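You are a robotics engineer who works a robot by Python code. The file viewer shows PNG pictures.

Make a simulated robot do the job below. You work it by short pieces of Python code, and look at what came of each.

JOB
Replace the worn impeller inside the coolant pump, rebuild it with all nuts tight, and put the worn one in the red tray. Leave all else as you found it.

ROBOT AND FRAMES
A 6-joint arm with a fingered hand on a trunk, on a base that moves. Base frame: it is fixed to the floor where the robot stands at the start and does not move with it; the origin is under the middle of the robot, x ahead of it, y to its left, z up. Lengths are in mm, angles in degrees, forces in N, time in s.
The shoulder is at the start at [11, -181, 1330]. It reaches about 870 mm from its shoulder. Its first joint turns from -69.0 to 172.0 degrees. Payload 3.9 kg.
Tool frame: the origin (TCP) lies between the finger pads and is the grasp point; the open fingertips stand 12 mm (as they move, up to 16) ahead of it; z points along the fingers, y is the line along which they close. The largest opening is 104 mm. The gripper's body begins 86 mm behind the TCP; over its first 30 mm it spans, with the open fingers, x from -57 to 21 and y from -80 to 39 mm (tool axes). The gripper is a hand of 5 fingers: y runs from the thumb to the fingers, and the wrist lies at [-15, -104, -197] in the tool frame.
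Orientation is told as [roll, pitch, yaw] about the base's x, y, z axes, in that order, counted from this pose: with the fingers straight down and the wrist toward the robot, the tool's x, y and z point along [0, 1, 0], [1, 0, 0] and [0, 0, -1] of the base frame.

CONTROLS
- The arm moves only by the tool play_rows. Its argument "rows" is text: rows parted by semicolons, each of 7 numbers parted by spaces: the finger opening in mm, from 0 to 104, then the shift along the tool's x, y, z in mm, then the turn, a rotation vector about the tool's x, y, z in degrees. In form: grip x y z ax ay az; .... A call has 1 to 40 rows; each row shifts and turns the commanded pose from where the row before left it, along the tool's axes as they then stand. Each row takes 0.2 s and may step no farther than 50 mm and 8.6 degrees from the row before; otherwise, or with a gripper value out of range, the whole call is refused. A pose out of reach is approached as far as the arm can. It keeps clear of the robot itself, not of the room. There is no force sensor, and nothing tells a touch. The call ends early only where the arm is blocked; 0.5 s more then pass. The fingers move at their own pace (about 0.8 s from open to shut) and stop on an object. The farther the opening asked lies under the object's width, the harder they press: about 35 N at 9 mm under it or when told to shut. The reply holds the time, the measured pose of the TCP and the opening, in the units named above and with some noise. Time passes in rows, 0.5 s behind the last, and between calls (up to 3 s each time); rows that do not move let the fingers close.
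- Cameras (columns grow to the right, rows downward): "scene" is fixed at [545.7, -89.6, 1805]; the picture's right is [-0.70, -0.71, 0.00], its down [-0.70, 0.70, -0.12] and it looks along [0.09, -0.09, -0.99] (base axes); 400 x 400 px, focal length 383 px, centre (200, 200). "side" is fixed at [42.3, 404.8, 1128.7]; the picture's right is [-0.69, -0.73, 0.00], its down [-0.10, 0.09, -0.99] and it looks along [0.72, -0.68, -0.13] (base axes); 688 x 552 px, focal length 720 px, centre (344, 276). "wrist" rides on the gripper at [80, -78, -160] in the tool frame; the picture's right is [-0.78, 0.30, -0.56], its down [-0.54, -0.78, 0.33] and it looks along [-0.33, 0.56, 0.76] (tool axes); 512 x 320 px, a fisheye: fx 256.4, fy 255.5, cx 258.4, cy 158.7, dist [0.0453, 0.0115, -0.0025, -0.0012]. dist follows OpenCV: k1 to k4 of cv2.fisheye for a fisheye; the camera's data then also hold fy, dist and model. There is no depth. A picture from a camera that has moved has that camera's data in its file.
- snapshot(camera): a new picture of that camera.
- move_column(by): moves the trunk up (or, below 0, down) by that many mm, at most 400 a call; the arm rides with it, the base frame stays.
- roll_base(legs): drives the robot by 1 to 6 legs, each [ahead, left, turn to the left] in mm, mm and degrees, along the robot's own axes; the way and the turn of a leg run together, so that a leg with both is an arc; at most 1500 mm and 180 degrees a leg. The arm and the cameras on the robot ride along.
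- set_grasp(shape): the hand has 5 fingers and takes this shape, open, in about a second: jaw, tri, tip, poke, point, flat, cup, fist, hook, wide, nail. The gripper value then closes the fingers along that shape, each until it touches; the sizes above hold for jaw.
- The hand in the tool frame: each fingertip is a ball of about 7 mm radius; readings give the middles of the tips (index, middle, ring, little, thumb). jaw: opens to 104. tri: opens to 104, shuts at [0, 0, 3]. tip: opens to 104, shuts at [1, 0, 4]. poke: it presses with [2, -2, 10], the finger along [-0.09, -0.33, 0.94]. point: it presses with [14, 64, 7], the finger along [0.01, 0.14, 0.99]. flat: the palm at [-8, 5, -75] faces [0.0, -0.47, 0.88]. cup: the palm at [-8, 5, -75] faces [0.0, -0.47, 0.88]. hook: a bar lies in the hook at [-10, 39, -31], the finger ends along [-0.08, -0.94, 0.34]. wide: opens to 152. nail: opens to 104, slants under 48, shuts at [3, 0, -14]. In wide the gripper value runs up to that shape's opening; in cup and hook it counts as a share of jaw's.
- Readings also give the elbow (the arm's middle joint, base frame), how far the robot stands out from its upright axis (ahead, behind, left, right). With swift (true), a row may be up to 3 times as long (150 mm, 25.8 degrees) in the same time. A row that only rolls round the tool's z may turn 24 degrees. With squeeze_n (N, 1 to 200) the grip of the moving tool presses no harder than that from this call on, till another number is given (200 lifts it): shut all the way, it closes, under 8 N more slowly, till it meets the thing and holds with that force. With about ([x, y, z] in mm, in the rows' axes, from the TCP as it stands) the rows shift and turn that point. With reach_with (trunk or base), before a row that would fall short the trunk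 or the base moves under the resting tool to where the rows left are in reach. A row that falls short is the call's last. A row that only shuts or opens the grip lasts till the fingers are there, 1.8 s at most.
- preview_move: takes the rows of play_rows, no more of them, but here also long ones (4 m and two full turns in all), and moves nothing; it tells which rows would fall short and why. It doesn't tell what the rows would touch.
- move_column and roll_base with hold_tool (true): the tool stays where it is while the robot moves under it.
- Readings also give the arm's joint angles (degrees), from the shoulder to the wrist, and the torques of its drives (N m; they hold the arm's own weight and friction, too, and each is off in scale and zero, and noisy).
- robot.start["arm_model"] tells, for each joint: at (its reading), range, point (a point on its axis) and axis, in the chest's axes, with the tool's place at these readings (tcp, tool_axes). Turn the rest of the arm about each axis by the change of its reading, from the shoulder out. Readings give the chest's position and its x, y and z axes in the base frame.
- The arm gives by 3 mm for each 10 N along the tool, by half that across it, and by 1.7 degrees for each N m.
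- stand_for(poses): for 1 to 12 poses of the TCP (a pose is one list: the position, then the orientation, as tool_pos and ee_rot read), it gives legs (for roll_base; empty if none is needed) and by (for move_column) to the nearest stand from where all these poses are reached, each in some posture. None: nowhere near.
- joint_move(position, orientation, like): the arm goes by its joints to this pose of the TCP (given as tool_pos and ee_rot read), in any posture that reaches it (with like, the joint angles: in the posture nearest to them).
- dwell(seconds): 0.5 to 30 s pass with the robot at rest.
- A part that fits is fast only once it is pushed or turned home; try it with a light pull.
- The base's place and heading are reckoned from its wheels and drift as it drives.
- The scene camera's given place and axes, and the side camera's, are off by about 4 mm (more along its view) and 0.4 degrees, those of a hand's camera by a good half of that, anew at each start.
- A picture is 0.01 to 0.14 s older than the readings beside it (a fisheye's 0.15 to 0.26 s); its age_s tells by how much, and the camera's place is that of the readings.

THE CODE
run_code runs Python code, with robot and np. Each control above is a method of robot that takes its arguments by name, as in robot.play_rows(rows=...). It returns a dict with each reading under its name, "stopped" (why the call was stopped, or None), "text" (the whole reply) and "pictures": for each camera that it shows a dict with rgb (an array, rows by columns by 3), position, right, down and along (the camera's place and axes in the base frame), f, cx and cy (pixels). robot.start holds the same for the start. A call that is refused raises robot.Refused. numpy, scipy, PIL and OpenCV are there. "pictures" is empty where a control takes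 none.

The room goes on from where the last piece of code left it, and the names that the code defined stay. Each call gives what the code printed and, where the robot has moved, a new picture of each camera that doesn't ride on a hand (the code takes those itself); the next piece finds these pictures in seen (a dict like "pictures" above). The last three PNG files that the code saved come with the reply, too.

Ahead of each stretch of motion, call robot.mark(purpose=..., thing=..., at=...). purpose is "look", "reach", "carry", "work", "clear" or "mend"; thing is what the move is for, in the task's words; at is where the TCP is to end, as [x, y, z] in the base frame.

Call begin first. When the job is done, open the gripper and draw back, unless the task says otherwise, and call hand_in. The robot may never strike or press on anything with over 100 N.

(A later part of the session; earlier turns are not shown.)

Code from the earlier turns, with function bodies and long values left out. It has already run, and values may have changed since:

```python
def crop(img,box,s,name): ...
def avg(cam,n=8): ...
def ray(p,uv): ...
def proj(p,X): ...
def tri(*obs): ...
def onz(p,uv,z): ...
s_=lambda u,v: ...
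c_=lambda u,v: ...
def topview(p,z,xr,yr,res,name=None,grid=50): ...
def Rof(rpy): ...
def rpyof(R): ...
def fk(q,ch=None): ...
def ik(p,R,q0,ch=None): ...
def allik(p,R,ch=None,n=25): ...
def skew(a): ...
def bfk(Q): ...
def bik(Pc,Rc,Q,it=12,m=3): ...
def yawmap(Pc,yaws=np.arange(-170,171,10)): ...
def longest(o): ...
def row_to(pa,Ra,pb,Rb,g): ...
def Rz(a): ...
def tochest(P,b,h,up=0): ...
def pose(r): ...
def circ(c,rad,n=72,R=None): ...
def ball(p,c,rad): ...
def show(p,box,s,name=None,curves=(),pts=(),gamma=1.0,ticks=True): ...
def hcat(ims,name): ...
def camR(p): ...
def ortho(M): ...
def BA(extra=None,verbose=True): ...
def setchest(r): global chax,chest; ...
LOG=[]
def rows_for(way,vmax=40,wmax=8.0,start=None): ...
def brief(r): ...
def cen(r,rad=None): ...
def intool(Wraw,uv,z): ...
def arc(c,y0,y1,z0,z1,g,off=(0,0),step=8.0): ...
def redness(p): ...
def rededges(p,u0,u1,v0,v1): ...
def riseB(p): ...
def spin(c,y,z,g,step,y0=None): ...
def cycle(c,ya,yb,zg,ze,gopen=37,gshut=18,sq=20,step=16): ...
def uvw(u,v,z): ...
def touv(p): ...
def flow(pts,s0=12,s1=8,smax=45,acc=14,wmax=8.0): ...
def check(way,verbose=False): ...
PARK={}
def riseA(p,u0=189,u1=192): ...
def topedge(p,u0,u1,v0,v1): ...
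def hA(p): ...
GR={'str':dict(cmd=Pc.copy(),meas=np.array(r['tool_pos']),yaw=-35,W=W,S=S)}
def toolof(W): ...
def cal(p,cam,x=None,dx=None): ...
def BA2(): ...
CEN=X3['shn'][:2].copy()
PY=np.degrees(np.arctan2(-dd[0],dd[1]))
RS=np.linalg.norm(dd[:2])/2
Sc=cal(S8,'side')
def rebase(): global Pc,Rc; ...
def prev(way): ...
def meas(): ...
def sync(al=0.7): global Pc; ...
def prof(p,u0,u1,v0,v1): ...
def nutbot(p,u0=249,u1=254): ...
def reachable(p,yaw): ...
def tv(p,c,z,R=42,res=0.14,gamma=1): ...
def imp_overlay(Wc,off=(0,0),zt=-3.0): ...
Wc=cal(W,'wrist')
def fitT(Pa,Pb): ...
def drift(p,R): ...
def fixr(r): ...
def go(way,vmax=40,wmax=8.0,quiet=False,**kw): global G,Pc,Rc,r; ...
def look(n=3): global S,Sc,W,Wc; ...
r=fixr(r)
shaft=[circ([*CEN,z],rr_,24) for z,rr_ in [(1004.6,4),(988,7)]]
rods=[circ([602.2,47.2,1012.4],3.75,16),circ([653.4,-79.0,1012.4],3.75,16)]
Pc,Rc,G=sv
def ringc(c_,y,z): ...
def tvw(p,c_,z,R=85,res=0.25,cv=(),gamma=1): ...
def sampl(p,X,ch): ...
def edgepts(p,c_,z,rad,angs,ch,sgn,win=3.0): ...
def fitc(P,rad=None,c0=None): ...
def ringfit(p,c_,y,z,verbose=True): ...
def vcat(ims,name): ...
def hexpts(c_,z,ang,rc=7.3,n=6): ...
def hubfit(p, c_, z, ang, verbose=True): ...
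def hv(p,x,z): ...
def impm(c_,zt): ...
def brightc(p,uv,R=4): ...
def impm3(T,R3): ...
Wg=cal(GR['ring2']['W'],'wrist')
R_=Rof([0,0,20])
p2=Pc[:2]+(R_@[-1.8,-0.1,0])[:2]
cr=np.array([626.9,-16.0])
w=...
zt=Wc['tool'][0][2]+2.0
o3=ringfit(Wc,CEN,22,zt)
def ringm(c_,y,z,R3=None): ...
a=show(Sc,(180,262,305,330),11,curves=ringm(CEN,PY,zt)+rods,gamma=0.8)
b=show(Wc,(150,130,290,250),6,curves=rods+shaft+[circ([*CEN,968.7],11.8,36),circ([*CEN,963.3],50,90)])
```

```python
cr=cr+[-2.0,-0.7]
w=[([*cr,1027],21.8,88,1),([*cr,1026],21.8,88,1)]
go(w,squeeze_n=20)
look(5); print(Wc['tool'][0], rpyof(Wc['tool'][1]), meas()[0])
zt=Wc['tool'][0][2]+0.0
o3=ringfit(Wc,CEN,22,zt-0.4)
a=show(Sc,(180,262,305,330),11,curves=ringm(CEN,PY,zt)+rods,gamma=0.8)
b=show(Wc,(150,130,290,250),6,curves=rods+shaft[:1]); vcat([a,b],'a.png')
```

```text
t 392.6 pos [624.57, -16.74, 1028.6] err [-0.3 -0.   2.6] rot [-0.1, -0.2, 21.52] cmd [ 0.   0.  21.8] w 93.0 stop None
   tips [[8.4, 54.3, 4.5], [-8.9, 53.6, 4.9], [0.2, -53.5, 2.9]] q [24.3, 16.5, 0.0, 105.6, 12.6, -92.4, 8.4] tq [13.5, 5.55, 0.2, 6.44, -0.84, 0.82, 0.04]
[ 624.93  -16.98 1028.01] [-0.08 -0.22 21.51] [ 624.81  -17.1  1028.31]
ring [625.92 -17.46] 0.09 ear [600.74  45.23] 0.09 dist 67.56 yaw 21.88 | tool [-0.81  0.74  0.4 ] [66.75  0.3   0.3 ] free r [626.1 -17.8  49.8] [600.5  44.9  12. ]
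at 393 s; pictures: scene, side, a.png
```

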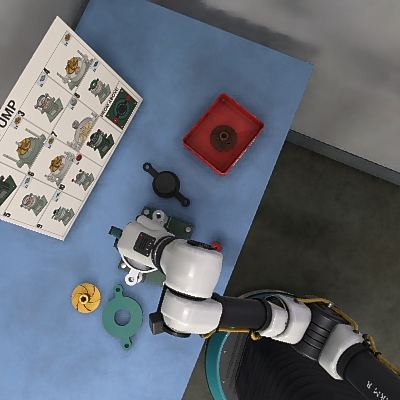

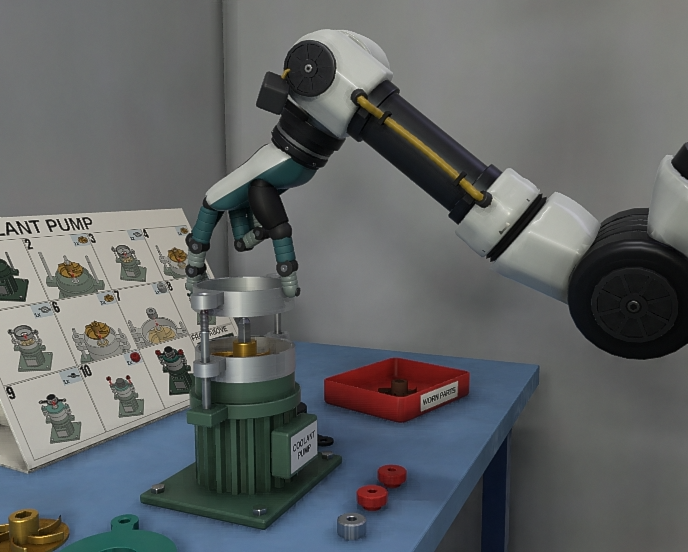

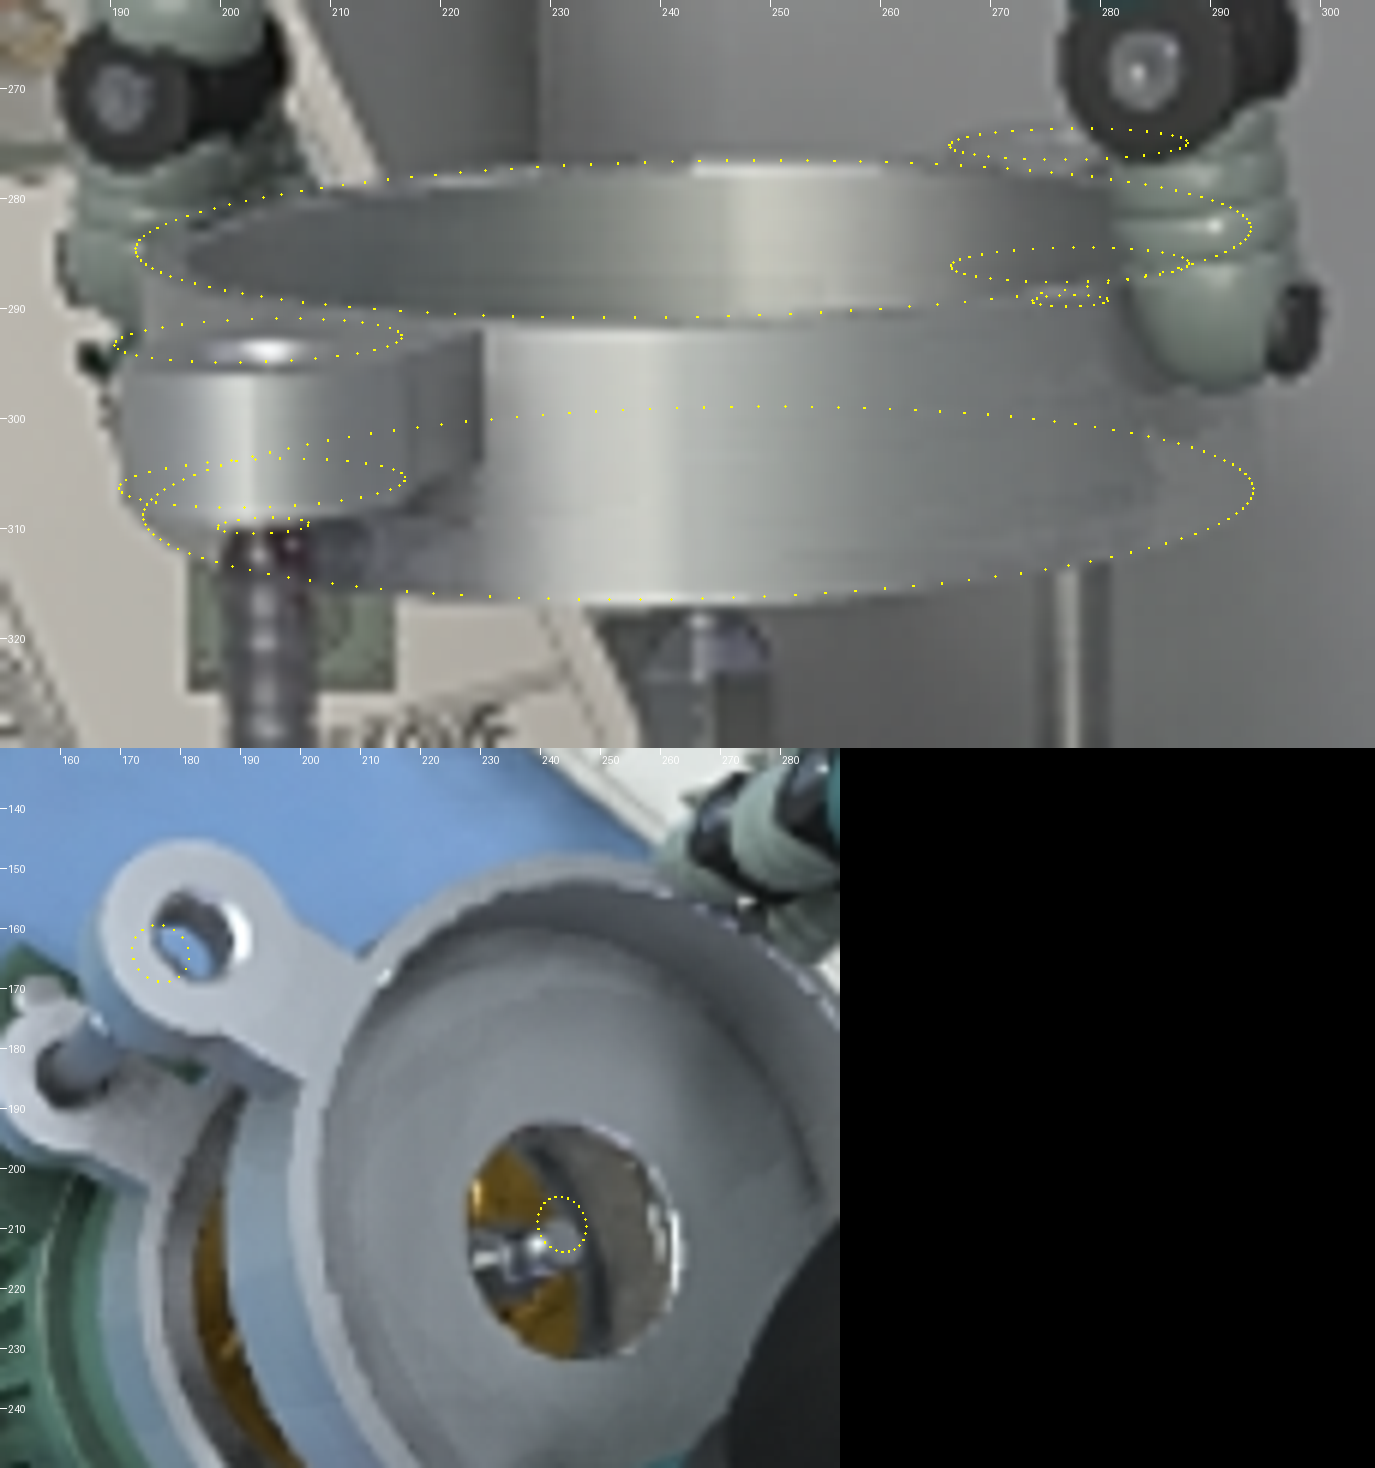

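```python
cr=cr+[0.3,0.3]
go([([*cr,1013],21.8,88,3),([*cr,1013],21.8,88,1)],squeeze_n=20)
look(4); print(Wc['tool'][0], rpyof(Wc['tool'][1]), meas()[0])
zt=Wc['tool'][0][2]+0.0
o3=ringfit(Wc,CEN,22,zt-0.4)
a=show(Sc,(180,275,305,345),8,curves=ringm(CEN,PY,zt)+rods,gamma=0.8)
b=show(Wc,(150,130,290,250),4.5,curves=rods+shaft[:1]); hcat([a,b],'a.png')
```

```text
t 393.6 pos [624.27, -17.54, 1013.5] err [-0.9 -1.1  0.5] rot [-0.1, -0.1, 21.52] cmd [ 0.   0.  21.8] w 93.0 stop None
   tips [[8.4, 54.3, 4.5], [-8.9, 53.6, 4.9], [0.2, -53.5, 2.9]] q [23.0, 16.2, 0.0, 104.7, 12.2, -90.2, 8.2] tq [13.18, 4.84, 0.73, 6.88, -0.99, 0.83, 0.03]
[ 624.92  -17.19 1013.73] [-0.11 -0.08 21.61] [ 624.68  -17.53 1013.48]
ring [625.96 -17.75] 0.1 ear [600.57  44.95] 0.07 dist 67.65 yaw 22.04 | tool [-0.9   0.75  0.4 ] [66.74  0.24  0.27] free r [626.2 -18.2  49.9] [600.3  44.5  12.1]
at 394 s; pictures: scene, side, a.png
```

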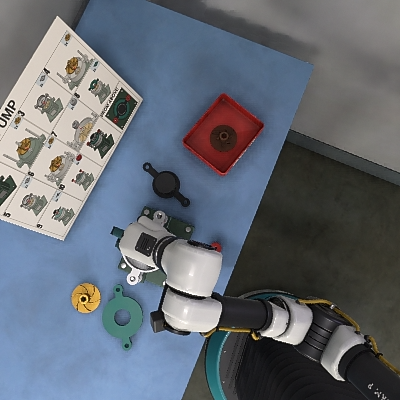

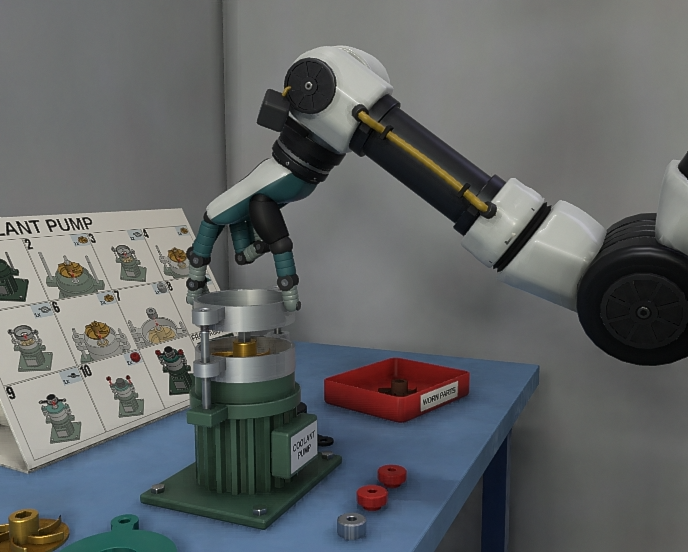

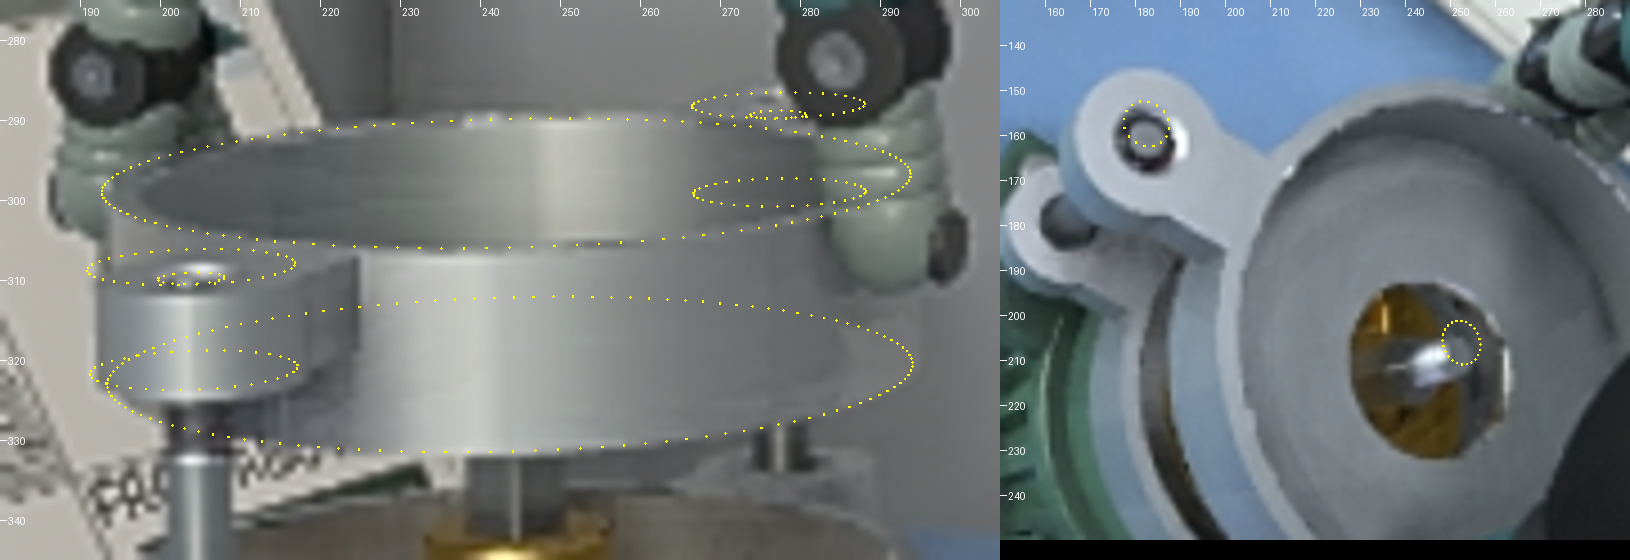

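```python
cr=cr+[0.6,0.5]
go([([*cr,995],21.8,88,2),([*cr,989],21.8,88,1),([*cr,985],21.8,88,1),([*cr,985],21.8,88,1)],squeeze_n=20)
look(4); print(Wc['tool'][0], rpyof(Wc['tool'][1]), meas()[0])
Sg=cal(GR['ring2']['S'],'side')
vcat([show(p_,(180,300,305,372),9,curves=ringm(CEN,PY,988.3),gamma=0.8) for p_ in (Sg,Sc)],'a.png')
```

```text
t 395.0 pos [625.27, -16.54, 986.9] err [-0.5 -0.6  1.9] rot [-0.1, -0.1, 21.52] cmd [ 0.   0.  21.8] w 92.5 stop None
   tips [[8.2, 53.9, 4.7], [-8.9, 53.6, 4.9], [0.1, -54.2, 3.0]] q [21.1, 15.3, 0.0, 102.2, 11.3, -85.9, 7.7] tq [11.28, 4.49, 0.28, 5.57, -0.49, 0.41, -0.04]
[625.35 -15.9  987.01] [-0.07 -0.08 21.51] [625.03 -15.9  987.31]
at 395 s; pictures: scene, side, a.png
```

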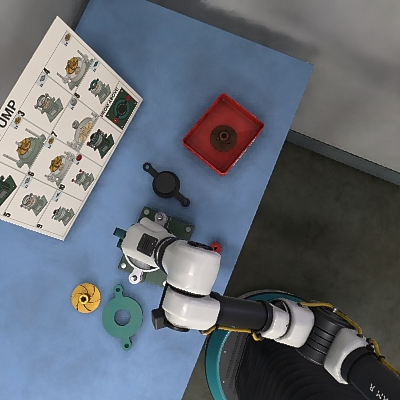

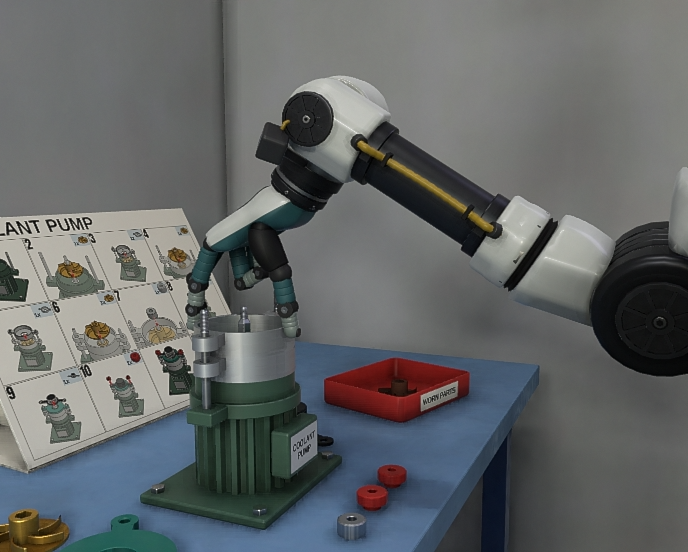

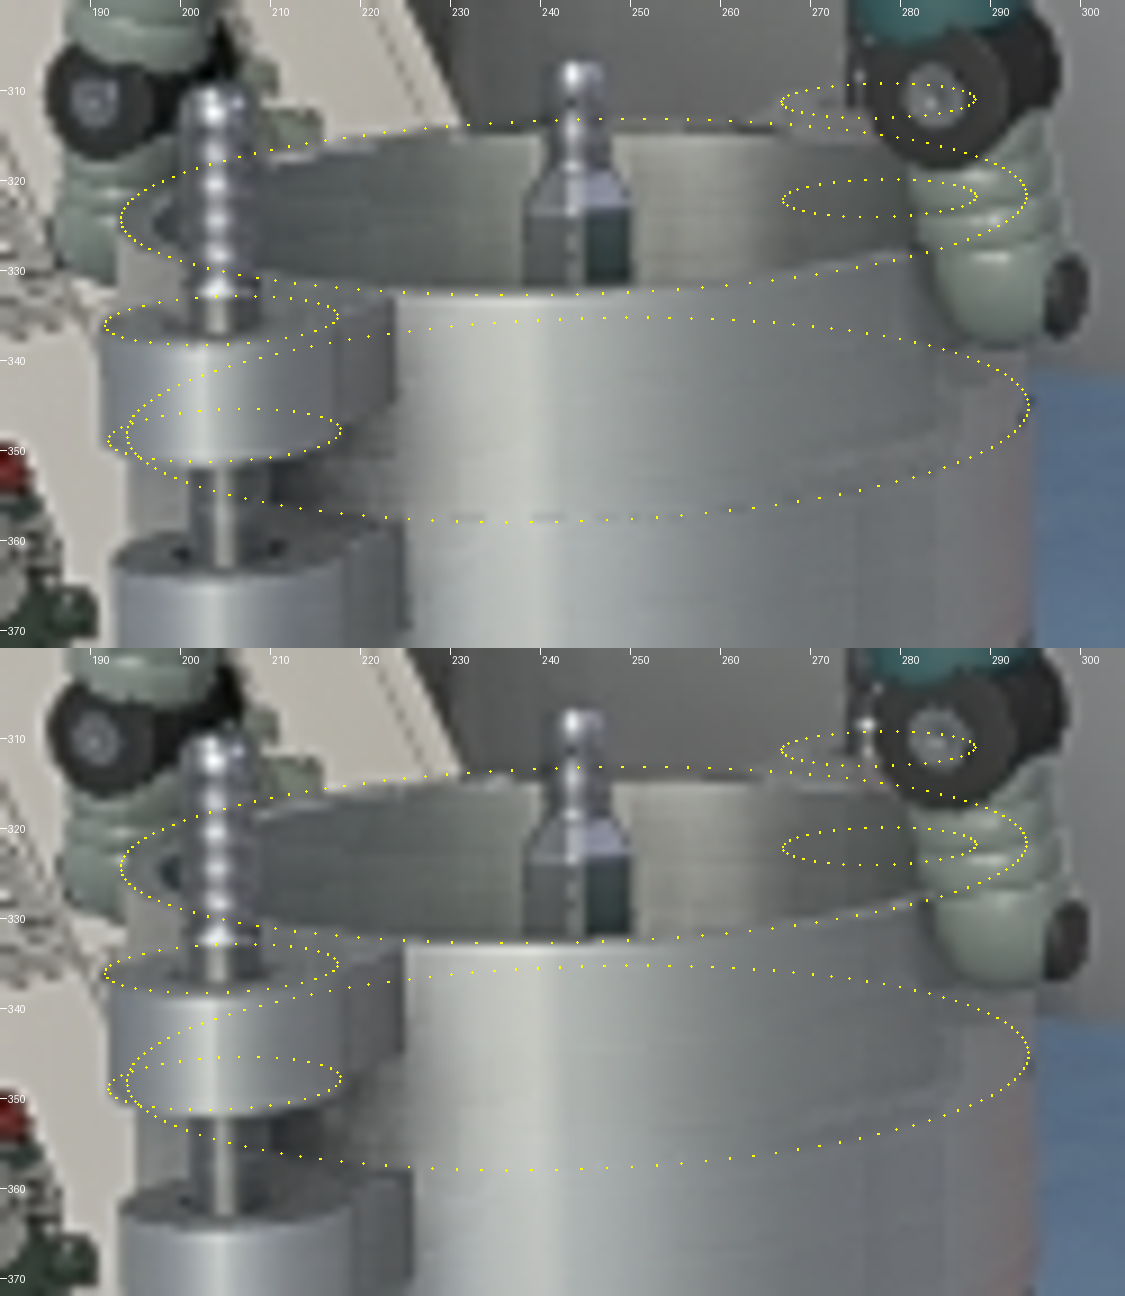

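```python
robot.mark(purpose='clear',thing='upper stage ring',at=[626,-16,1028])
go([(Pc.copy(),21.8,104,1),([*cr,998],21.8,104,1),([*cr,1026],22,100,1)])
robot.mark(purpose='reach',thing='top impeller',at=[662.2,195.3,843])
c3_=np.array([661.8,194.3])
w2=flow([([627,5,1040],24,88),([634,70,1038],29,66),([650,150,1000],35,46),([660,188,925],38,36),([*c3_,882],38,35),([*c3_,862],38,35)],s0=20,s1=7)+[([*c3_,862],38,35,1)]*2
assert check(w2) and prev(w2)
go(w2)
look(4); print(Wc['tool'][0], rpyof(Wc['tool'][1]), meas()[0])
xc=hubfit(Wc,(662.2,195.3),845.8,27)
tp,tR=Wc['tool']; tips=[tp+tR@np.array(t) for t in np.array(r['fingertips'])[[0,1,4]]]
hcat([hv(Wc,xc,845.8),show(Sc,(0,450,100,552),7,curves=[ball(Sc,t,7) for t in tips]+[circ([*xc[:2],845.8],11.8,36)],gamma=0.8)],'a.png')
for k,z0 in (('imp3',993.7),('imp2',968.7)):
    Wg_=cal(GR[k]['W'],'wrist'); Wu_=cal(GR[k]['Wup'],'wrist'); Wp_=cal(PARK[k]['W'],'wrist')
    print(k,[ (np.array(x['r']['fingertips'])[[0,1,4],:2].tolist(),x['r']['width']) for x in (GR[k]['W'],GR[k]['Wup'],PARK[k]['W'])])
    hubfit(Wu_,Wu_['tool'][0][:2],z0+Wu_['tool'][0][2]-Wg_['tool'][0][2],22); hubfit(Wp_,Wp_['tool'][0][:2],845.8,22)
for L_ in LOG:
    if L_[2]<=16 and L_[3]['time']<345 and L_[3]['time']>255: print(L_[3]['time'],L_[0].round(0),L_[2],L_[3]['width'],np.array(L_[3]['fingertips'])[[0,1,4],:2].tolist())
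```

```text
t 400.8 pos [622.58, -15.43, 1027.2] err [-3.2  0.5  1.2] rot [-0.2, -0.2, 21.52] cmd [ 0.  0. 22.] w 100.8 stop None
   tips [[7.9, 57.6, 3.8], [-7.6, 57.9, 3.7], [-0.5, -57.7, 1.6]] q [24.3, 16.1, 0.0, 105.7, 12.2, -92.4, 8.3] tq [12.96, 5.19, 0.23, 5.51, -0.71, 0.57, -0.03]
check rows 12 err 0.0 sv 69 qmin [ 27.  -6.  46.   1. -93.  -9.] qmax [ 42.  15. 104.  13. -51.   6.] elbow zmin [ 290. -121. 1059.]
preview: every row is in reach
t 403.4 pos [661.29, 194.19, 861.0] err [-0.5 -0.1 -1. ] rot [0.0, 0.2, 37.72] cmd [ 0.  0. 38.] w 33.5 stop None
   tips [[8.1, 24.0, 3.9], [-8.6, 24.8, 4.5], [-0.5, -26.7, 2.7]] q [41.4, -6.2, 0.0, 47.5, 0.3, -52.2, -8.3] tq [17.56, -1.34, 0.45, 7.54, -0.73, 0.59, 0.04]
[660.54 193.81 861.28] [ 0.08  0.1  37.7 ] [660.54 193.81 861.28]
hub [659.88 193.97] corner 25.0 tool [ 0.51 -0.39 15.48] rel yaw 47.3 -53
imp3 [([[8.5, 15.7], [-9.2, 14.7], [0.5, -15.5]], 24.5), ([[8.2, 16.2], [-10.1, 14.3], [1.4, -14.1]], 18.3), ([[9.3, 24.7], [-9.2, 24.9], [-0.3, -27.3]], 36.1)]
hub [628.64 -13.65] corner 16.9 tool [ 2.34  1.18 -3.56] rel yaw 47.2 -47
hub [661.81 195.11] corner 28.6 tool [ 2.38  0.8  -3.86] rel yaw 50.7 -46
imp2 [([[9.3, 13.6], [-8.8, 13.8], [0.3, -17.0]], 18.7), ([[8.7, 15.2], [-7.6, 13.0], [0.3, -15.8]], 17.4), ([[8.7, 24.7], [-7.6, 24.6], [-0.1, -26.3]], 37.5)]
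hub [627.61 -13.65] corner 18.4 tool [ 1.65  0.26 -1.96] rel yaw 48.7 -49
hub [ 668.06 -209.24] corner 18.8 tool [ 2.82 -1.25 -1.82] rel yaw 49.2 -52
256.2 [ 628.  -16. 1050.] 13 18.3 [[8.2, 16.2], [-10.1, 14.3], [1.4, -14.1]]
259.1 [662. 192. 842.] 13 19.7 [[7.8, 16.0], [-10.1, 14.3], [0.5, -13.0]]
281.7 [628. -16. 965.] 14 18.7 [[9.3, 13.6], [-8.8, 13.8], [0.3, -17.0]]
283.9 [ 628.  -16. 1052.] 14 17.4 [[8.7, 15.2], [-7.6, 13.0], [0.3, -15.8]]
287.0 [ 670. -211.  842.] 14 17.4 [[8.7, 15.2], [-7.1, 12.8], [0.0, -15.5]]
309.1 [628. -16. 940.] 14 16.0 [[8.7, 13.7], [-8.7, 13.8], [1.2, -16.5]]
311.6 [ 628.  -16. 1052.] 14 17.5 [[8.6, 14.3], [-8.7, 13.8], [0.0, -17.2]]
315.3 [ 706. -335.  846.] 14 16.3 [[9.4, 13.2], [-8.1, 14.1], [0.1, -17.3]]
326.5 [786. 304. 842.] 14 16.1 [[8.5, 12.7], [-10.3, 15.7], [-0.6, -15.4]]
328.8 [ 660.  343. 1056.] 14.0 15.1 [[7.6, 10.8], [-8.4, 13.6], [0.4, -12.9]]
334.5 [650. 352. 841.] 8 19.6 [[9.5, 15.0], [-9.5, 14.6], [0.6, -15.3]]
335.7 [650. 352. 856.] 8 17.4 [[9.2, 13.8], [-9.0, 14.6], [0.6, -15.3]]
338.0 [ 571.  392. 1052.] 8.0 17.4 [[9.2, 14.4], [-9.0, 14.6], [0.6, -15.3]]
341.6 [ 628.  -16. 1034.] 8 16.8 [[8.0, 13.8], [-9.2, 14.9], [-1.0, -14.5]]
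343.0 [ 627.  -17. 1002.] 8 16.8 [[8.0, 13.8], [-9.2, 14.9], [-1.0, -14.5]]
344.5 [627. -17. 941.] 8 16.5 [[8.0, 13.8], [-8.0, 15.1], [-1.0, -14.5]]
at 403 s; pictures: scene, side, a.png
```

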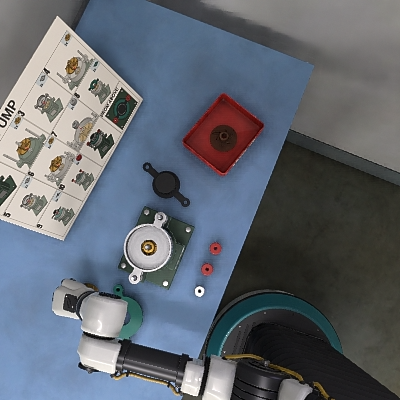

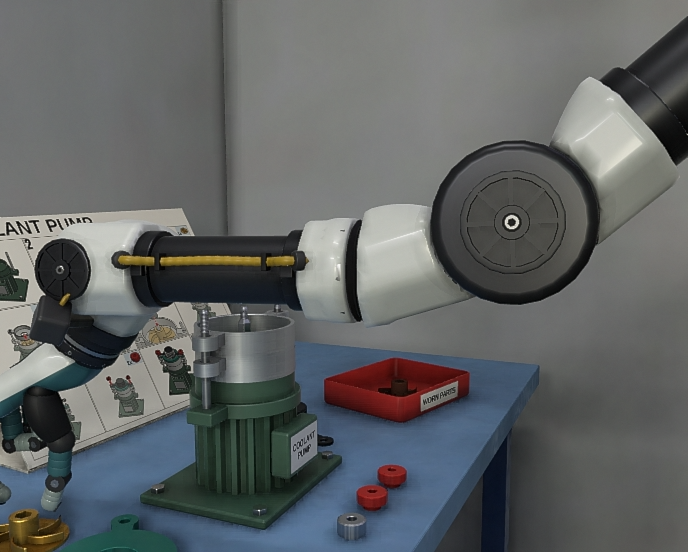

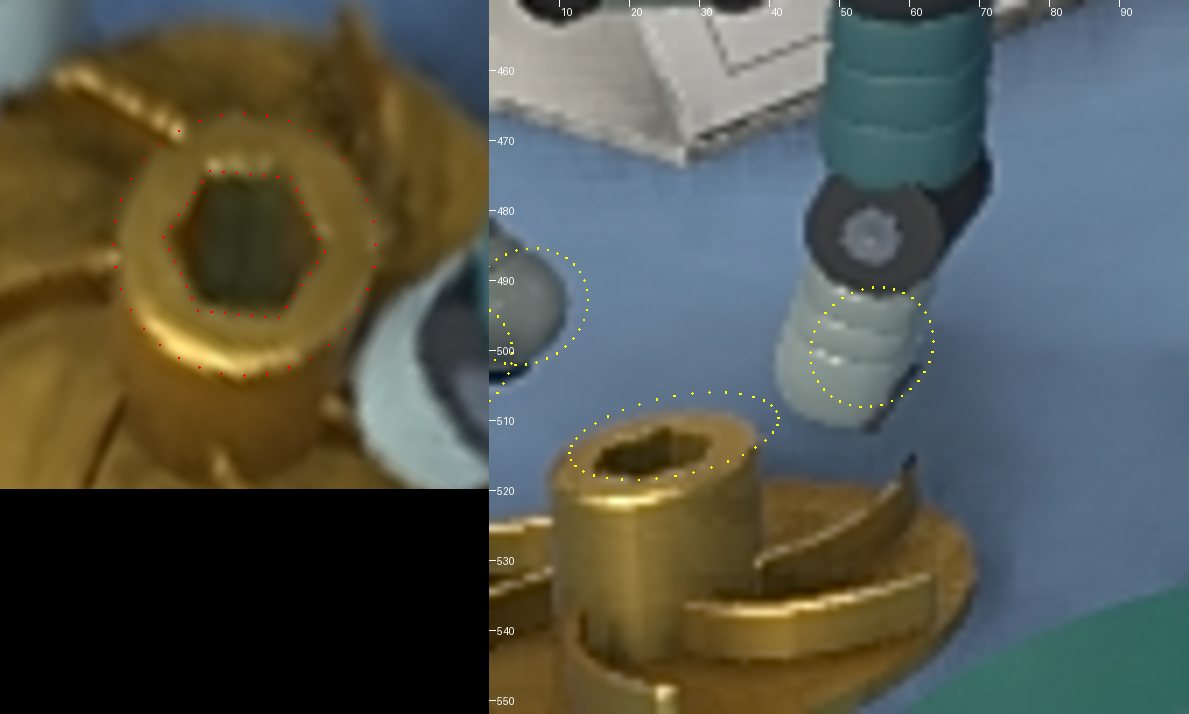

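```python
c3_=c3_+[0.3,-0.7]
go([([*c3_,852],38,35,1),([*c3_,842.6],38,35,1),([*c3_,842.6],38,35,1)])
look(4); print(Wc['tool'][0], rpyof(Wc['tool'][1]), meas()[0])
xc=hubfit(Wc,(660.2,194.3),845.8,27)
tp,tR=Wc['tool']; tips=[tp+tR@np.array(t) for t in np.array(r['fingertips'])[[0,1,4]]]
Wp_=cal(PARK['imp3']['W'],'wrist')
hcat([show(Wp_,(215,160,305,250),6),show(Wc,(215,160,305,250),6),show(Sc,(0,470,80,552),6,gamma=0.8)],'a.png')
```

```text
t 404.2 pos [662.88, 193.28, 843.6] err [ 0.8 -0.3  1. ] rot [0.1, 0.0, 37.72] cmd [ 0.  0. 38.] w 33.5 stop None
   tips [[8.1, 24.0, 3.9], [-8.6, 24.8, 4.5], [-0.5, -26.7, 2.7]] q [42.4, -6.0, 0.0, 42.2, 0.7, -47.8, -8.4] tq [17.32, -0.99, 0.64, 7.39, -0.78, 0.56, 0.12]
[662.43 193.42 842.72] [ 0.17  0.02 37.67] [662.44 193.34 842.22]
hub [660.79 194.38] corner 27.2 tool [ 1.77 -0.71 -3.07] rel yaw 49.6 -48
at 404 s; pictures: scene, side, a.png
```

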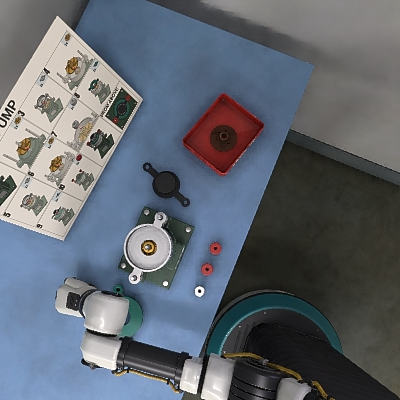

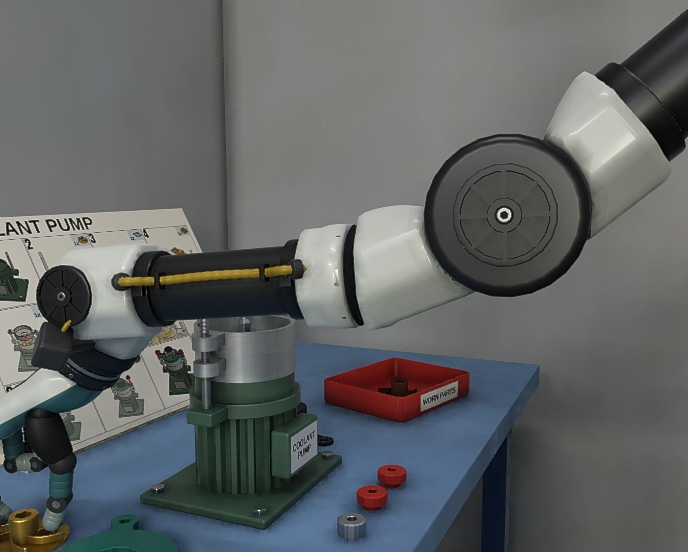

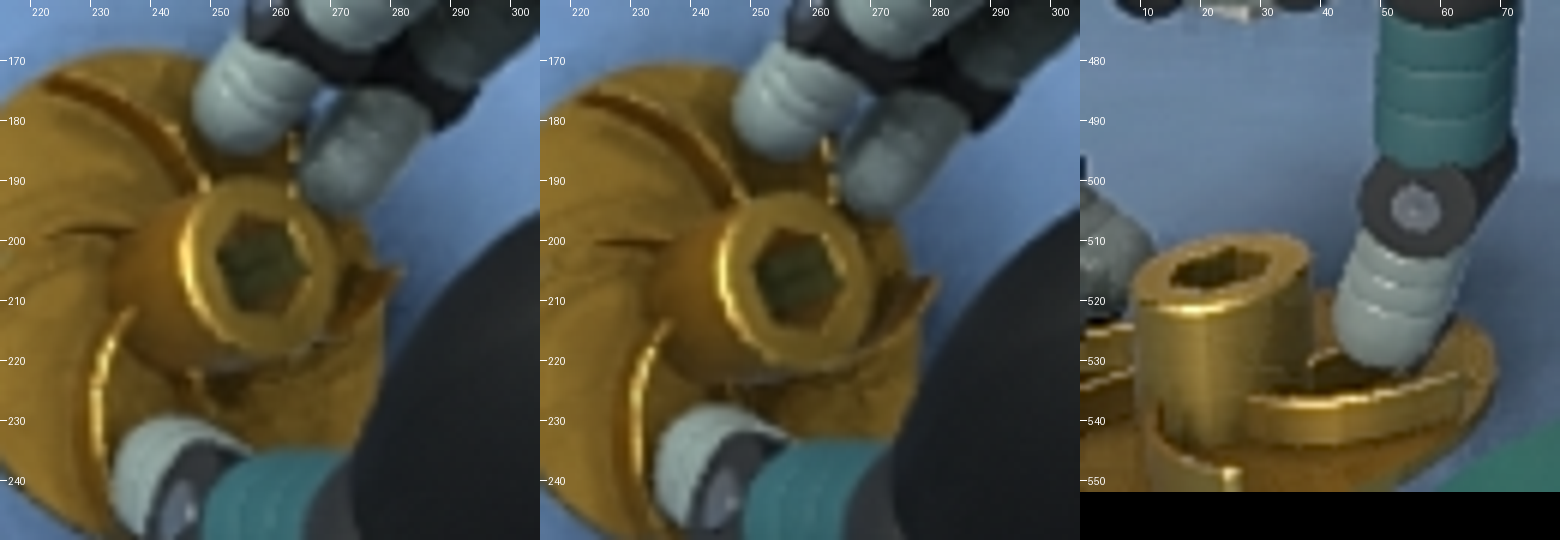

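```python
go([(Pc.copy(),38,11,1),(Pc.copy(),38,11,1)],squeeze_n=18)
robot.mark(purpose='carry',thing='top impeller onto the pump shaft',at=[626.5,-16.5,991])
go([([*c3_,849],38,11,1),([*c3_,862],38,11,1)],squeeze_n=18)
look(4); print(Wc['tool'][0], rpyof(Wc['tool'][1]), meas()[0]); cen(r)
tp,tR=Wc['tool']; zt=tp[2]+3
xc=hubfit(Wc,tp[:2],zt,27)
hcat([hv(Wc,xc,zt),show(Sc,(0,450,80,552),6,curves=impm(xc[:2],zt),gamma=0.8)],'a.png')
```

```text
t 405.9 pos [662.58, 193.28, 843.3] err [ 0.5 -0.3  0.7] rot [0.1, 0.0, 37.72] cmd [ 0.  0. 38.] w 15.1 stop None
   tips [[9.8, 14.2, 4.2], [-8.6, 15.0, 2.7], [0.3, -16.2, 3.4]] q [42.3, -6.0, 0.0, 42.3, 0.7, -47.8, -8.4] tq [17.95, -0.89, 0.47, 6.46, -0.8, 0.58, 0.07]
t 407.0 pos [662.18, 193.28, 862.0] err [ 0.1 -0.3  0. ] rot [0.1, 0.1, 37.72] cmd [ 0.  0. 38.] w 15.7 stop None
   tips [[8.9, 15.0, 3.8], [-8.6, 15.0, 2.7], [0.3, -14.6, 1.9]] q [41.5, -6.1, 0.0, 47.4, 0.5, -52.2, -8.4] tq [18.67, -0.96, 0.04, 7.5, -0.7, 0.81, -0.02]
[662.19 193.21 862.46] [ 0.14  0.08 37.7 ] [662.1  193.04 862.09]
   grasp centre tool [0.2 1.5] rad 9.1 world [663.3 194.3 859.2]
hub [661.82 194.38] corner 28.0 tool [ 1.16  0.43 -3.  ] rel yaw 50.3 -41
at 407 s; pictures: scene, side, a.png
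```

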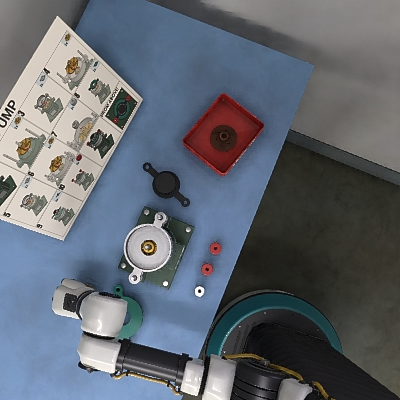

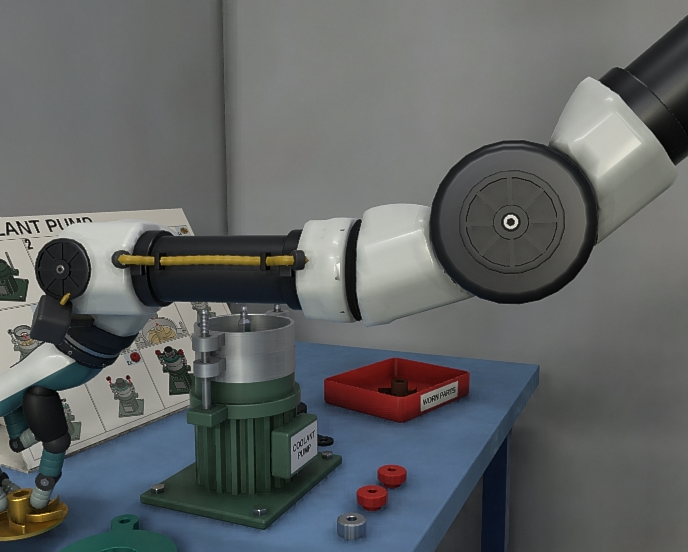

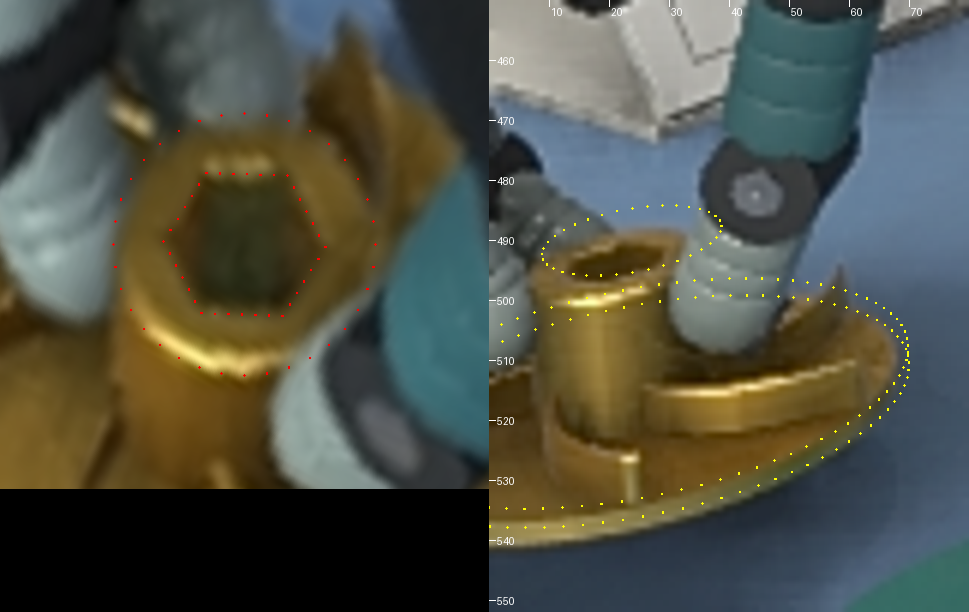

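```python
c=np.array([626.6,-17.4])
w=flow([([661,192,900],38,11),([655,165,990],37,11),([644,105,1046],35,11),([631,15,1051],33,11),([*c,1043],32,11),([*c,1033],32,11)],s0=12,s1=6,smax=38,acc=12)+[([*c,1033],32,11,1)]*2
assert check(w) and prev(w)
go(w,squeeze_n=18)
look(5); print(Wc['tool'][0], rpyof(Wc['tool'][1]), meas()[0]); cen(r)
tp,tR=Wc['tool']; zt=tp[2]+2.5
xc=hubfit(Wc,tp[:2],zt,22)
a=show(Sc,(195,255,295,340),9,curves=impm(CEN,zt)+shaft+rods,gamma=0.8)
b=show(Wc,(150,145,290,280),5,curves=shaft[:1]+rods+impm(xc[:2],zt),gamma=0.8)
hcat([a,b],'a.png')
```

```text
check rows 14 err 0.0 sv 77 qmin [ 25.  -6.  51.   1. -95.  -9.] qmax [ 41.  22. 105.  25. -55.   2.] elbow zmin [ 293. -166. 1063.]
preview: every row is in reach
t 409.9 pos [626.67, -16.55, 1034.0] err [0.1 0.8 1. ] rot [-0.1, 0.1, 31.92] cmd [ 0.  0. 32.] w 15.9 stop None
   tips [[8.9, 15.0, 3.8], [-8.6, 15.0, 2.7], [0.3, -14.6, 1.9]] q [25.1, 20.7, 0.0, 105.4, 23.1, -92.2, 1.3] tq [13.71, 6.31, 0.7, 6.35, -0.73, 0.91, 0.05]
[ 626.55  -17.54 1033.86] [-0.11  0.09 31.91] [ 626.41  -17.61 1033.67]
   grasp centre tool [0.2 1.5] rad 9.1 world [ 627.9  -15.6 1031.2]
hub [626.99 -16.02] corner 23.0 tool [ 1.06  1.17 -2.5 ] rel yaw 51.1 -48
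at 410 s; pictures: scene, side, a.png
```

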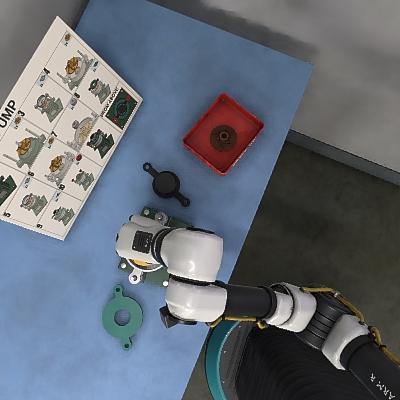

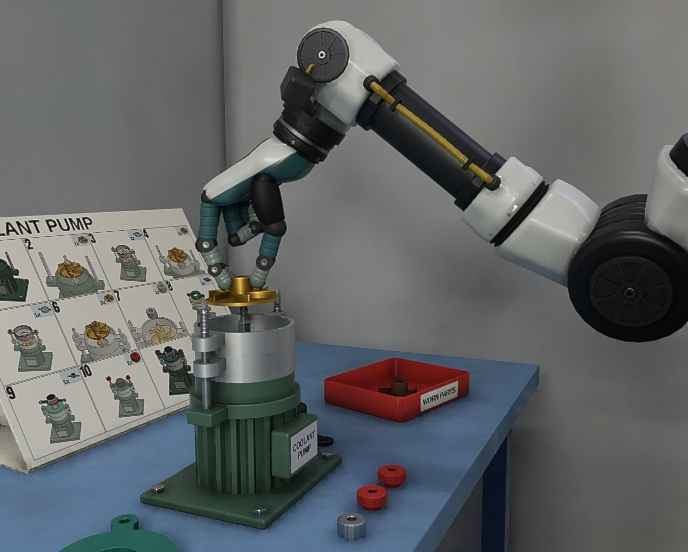

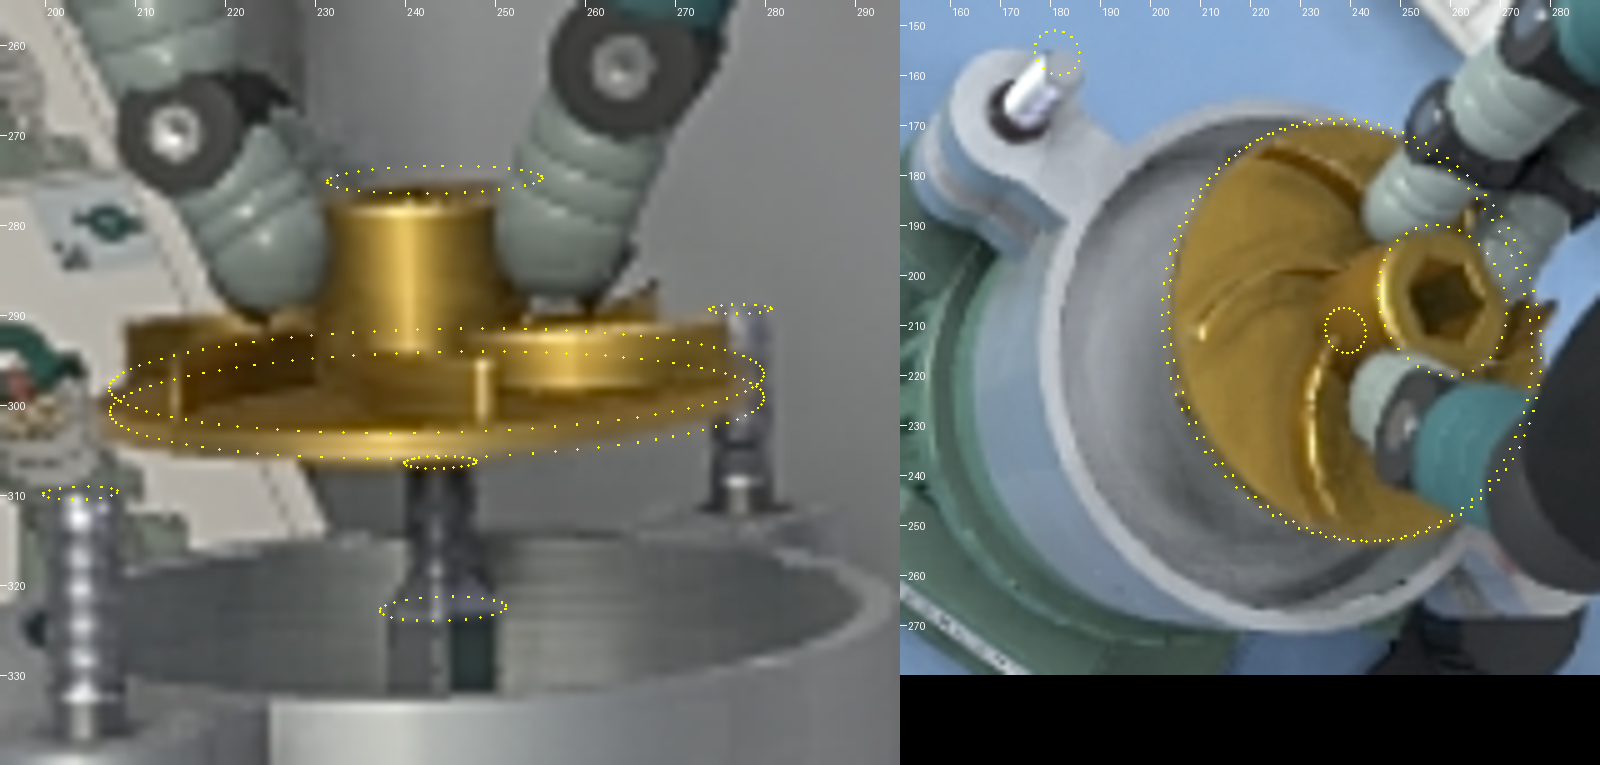

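```python
c=c+[-1.2,-1.9]
go([([*c,1031],31.5,11,1),([*c,1027],31.5,11,1),([*c,1015],31.5,11,2),([*c,1003],31.5,11,3),([*c,1003],31.5,11,1)],squeeze_n=18)
look(4); print(Wc['tool'][0], rpyof(Wc['tool'][1]), meas()[0]); cen(r)
tp,tR=Wc['tool']; zt=tp[2]+0.8
a=show(Sc,(195,275,295,350),9,curves=impm(CEN,zt)+shaft[:1]+rods,gamma=0.8)
b=show(Wc,(150,145,290,280),5,gamma=0.8)
hcat([a,b],'a.png')
```

```text
t 411.7 pos [625.46, -17.84, 1004.0] err [0.1 1.5 1. ] rot [0.1, 0.1, 31.22] cmd [ 0.   0.  31.5] w 16.4 stop None
   tips [[7.7, 14.4, 4.1], [-8.6, 15.0, 2.7], [0.3, -14.6, 1.9]] q [22.2, 20.1, 0.0, 103.8, 21.8, -87.9, 1.1] tq [12.76, 5.1, 0.64, 6.97, -0.85, 0.42, 0.04]
[ 625.2   -18.75 1003.95] [ 0.09  0.04 31.18] [ 624.98  -18.52 1003.81]
   grasp centre tool [-0.9  1.2] rad 8.8 world [ 626.9  -18.  1001.1]
at 412 s; pictures: scene, side, a.png
```

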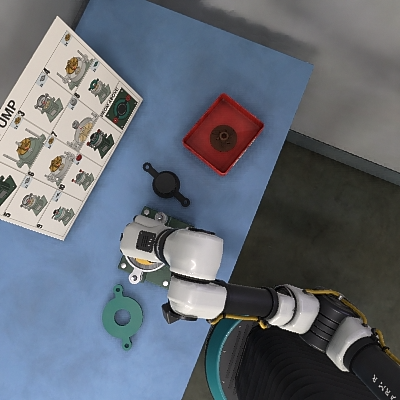

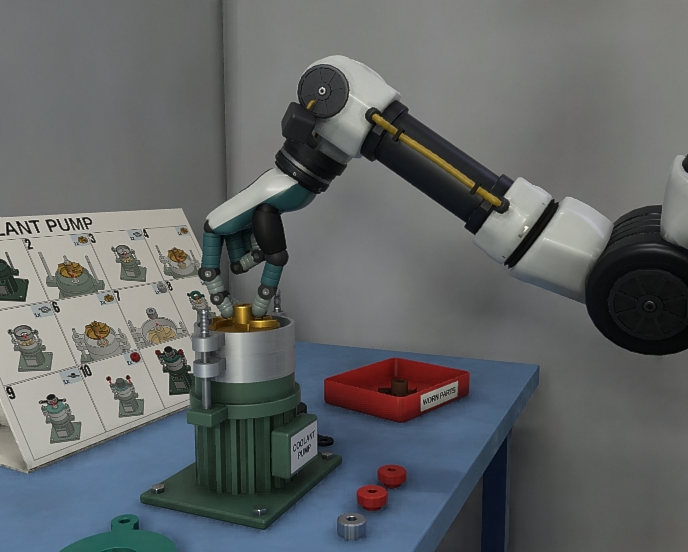

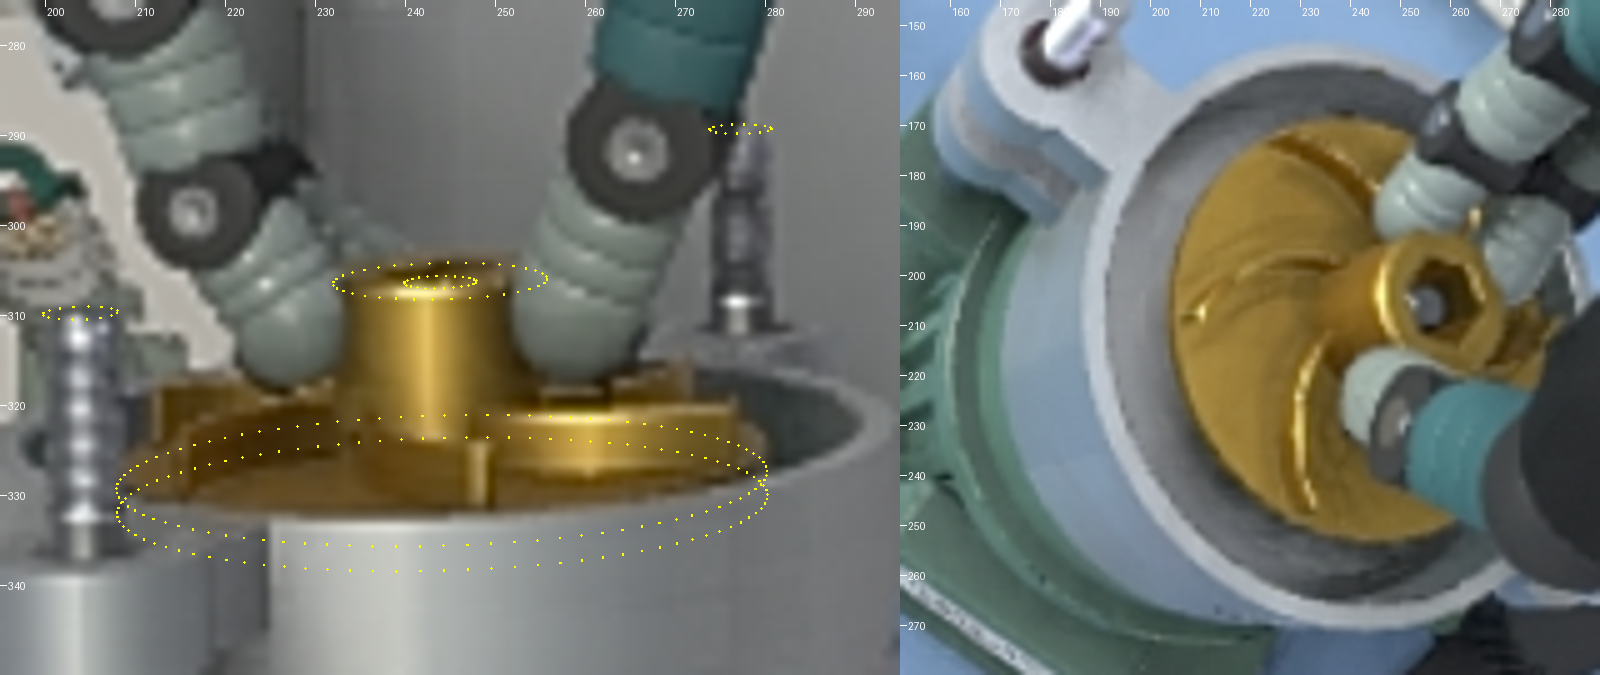

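```python
go([([*c,995],31.5,11,1),([*c,989.5],31.5,11,1),([*c,989.5],31.5,11,1)],squeeze_n=18)
look(4); print(Wc['tool'][0], rpyof(Wc['tool'][1]), meas()[0]); cen(r)
Sr=cal(GR['imp3']['S'],'side')
hcat([show(p_,(205,290,290,345),9,curves=[circ([*CEN,993.7],11.8,36)],gamma=0.8) for p_ in (Sr,Sc)],'a.png')
```

```text
t 412.4 pos [625.06, -19.24, 990.7] err [-0.3  0.1  1.2] rot [0.1, 0.0, 31.12] cmd [ 0.   0.  31.5] w 16.2 stop None
   tips [[7.7, 14.4, 4.1], [-8.6, 15.0, 2.7], [0.3, -14.6, 1.9]] q [21.0, 19.7, 0.0, 102.9, 21.3, -85.8, 0.7] tq [11.77, 5.24, 0.35, 6.17, -0.73, 0.06, -0.05]
[624.91 -19.2  991.13] [ 0.05 -0.01 31.15] [624.57 -19.16 991.27]
   grasp centre tool [-0.9  1.2] rad 8.8 world [626.5 -19.4 987.8]
at 412 s; pictures: scene, side, a.png
```

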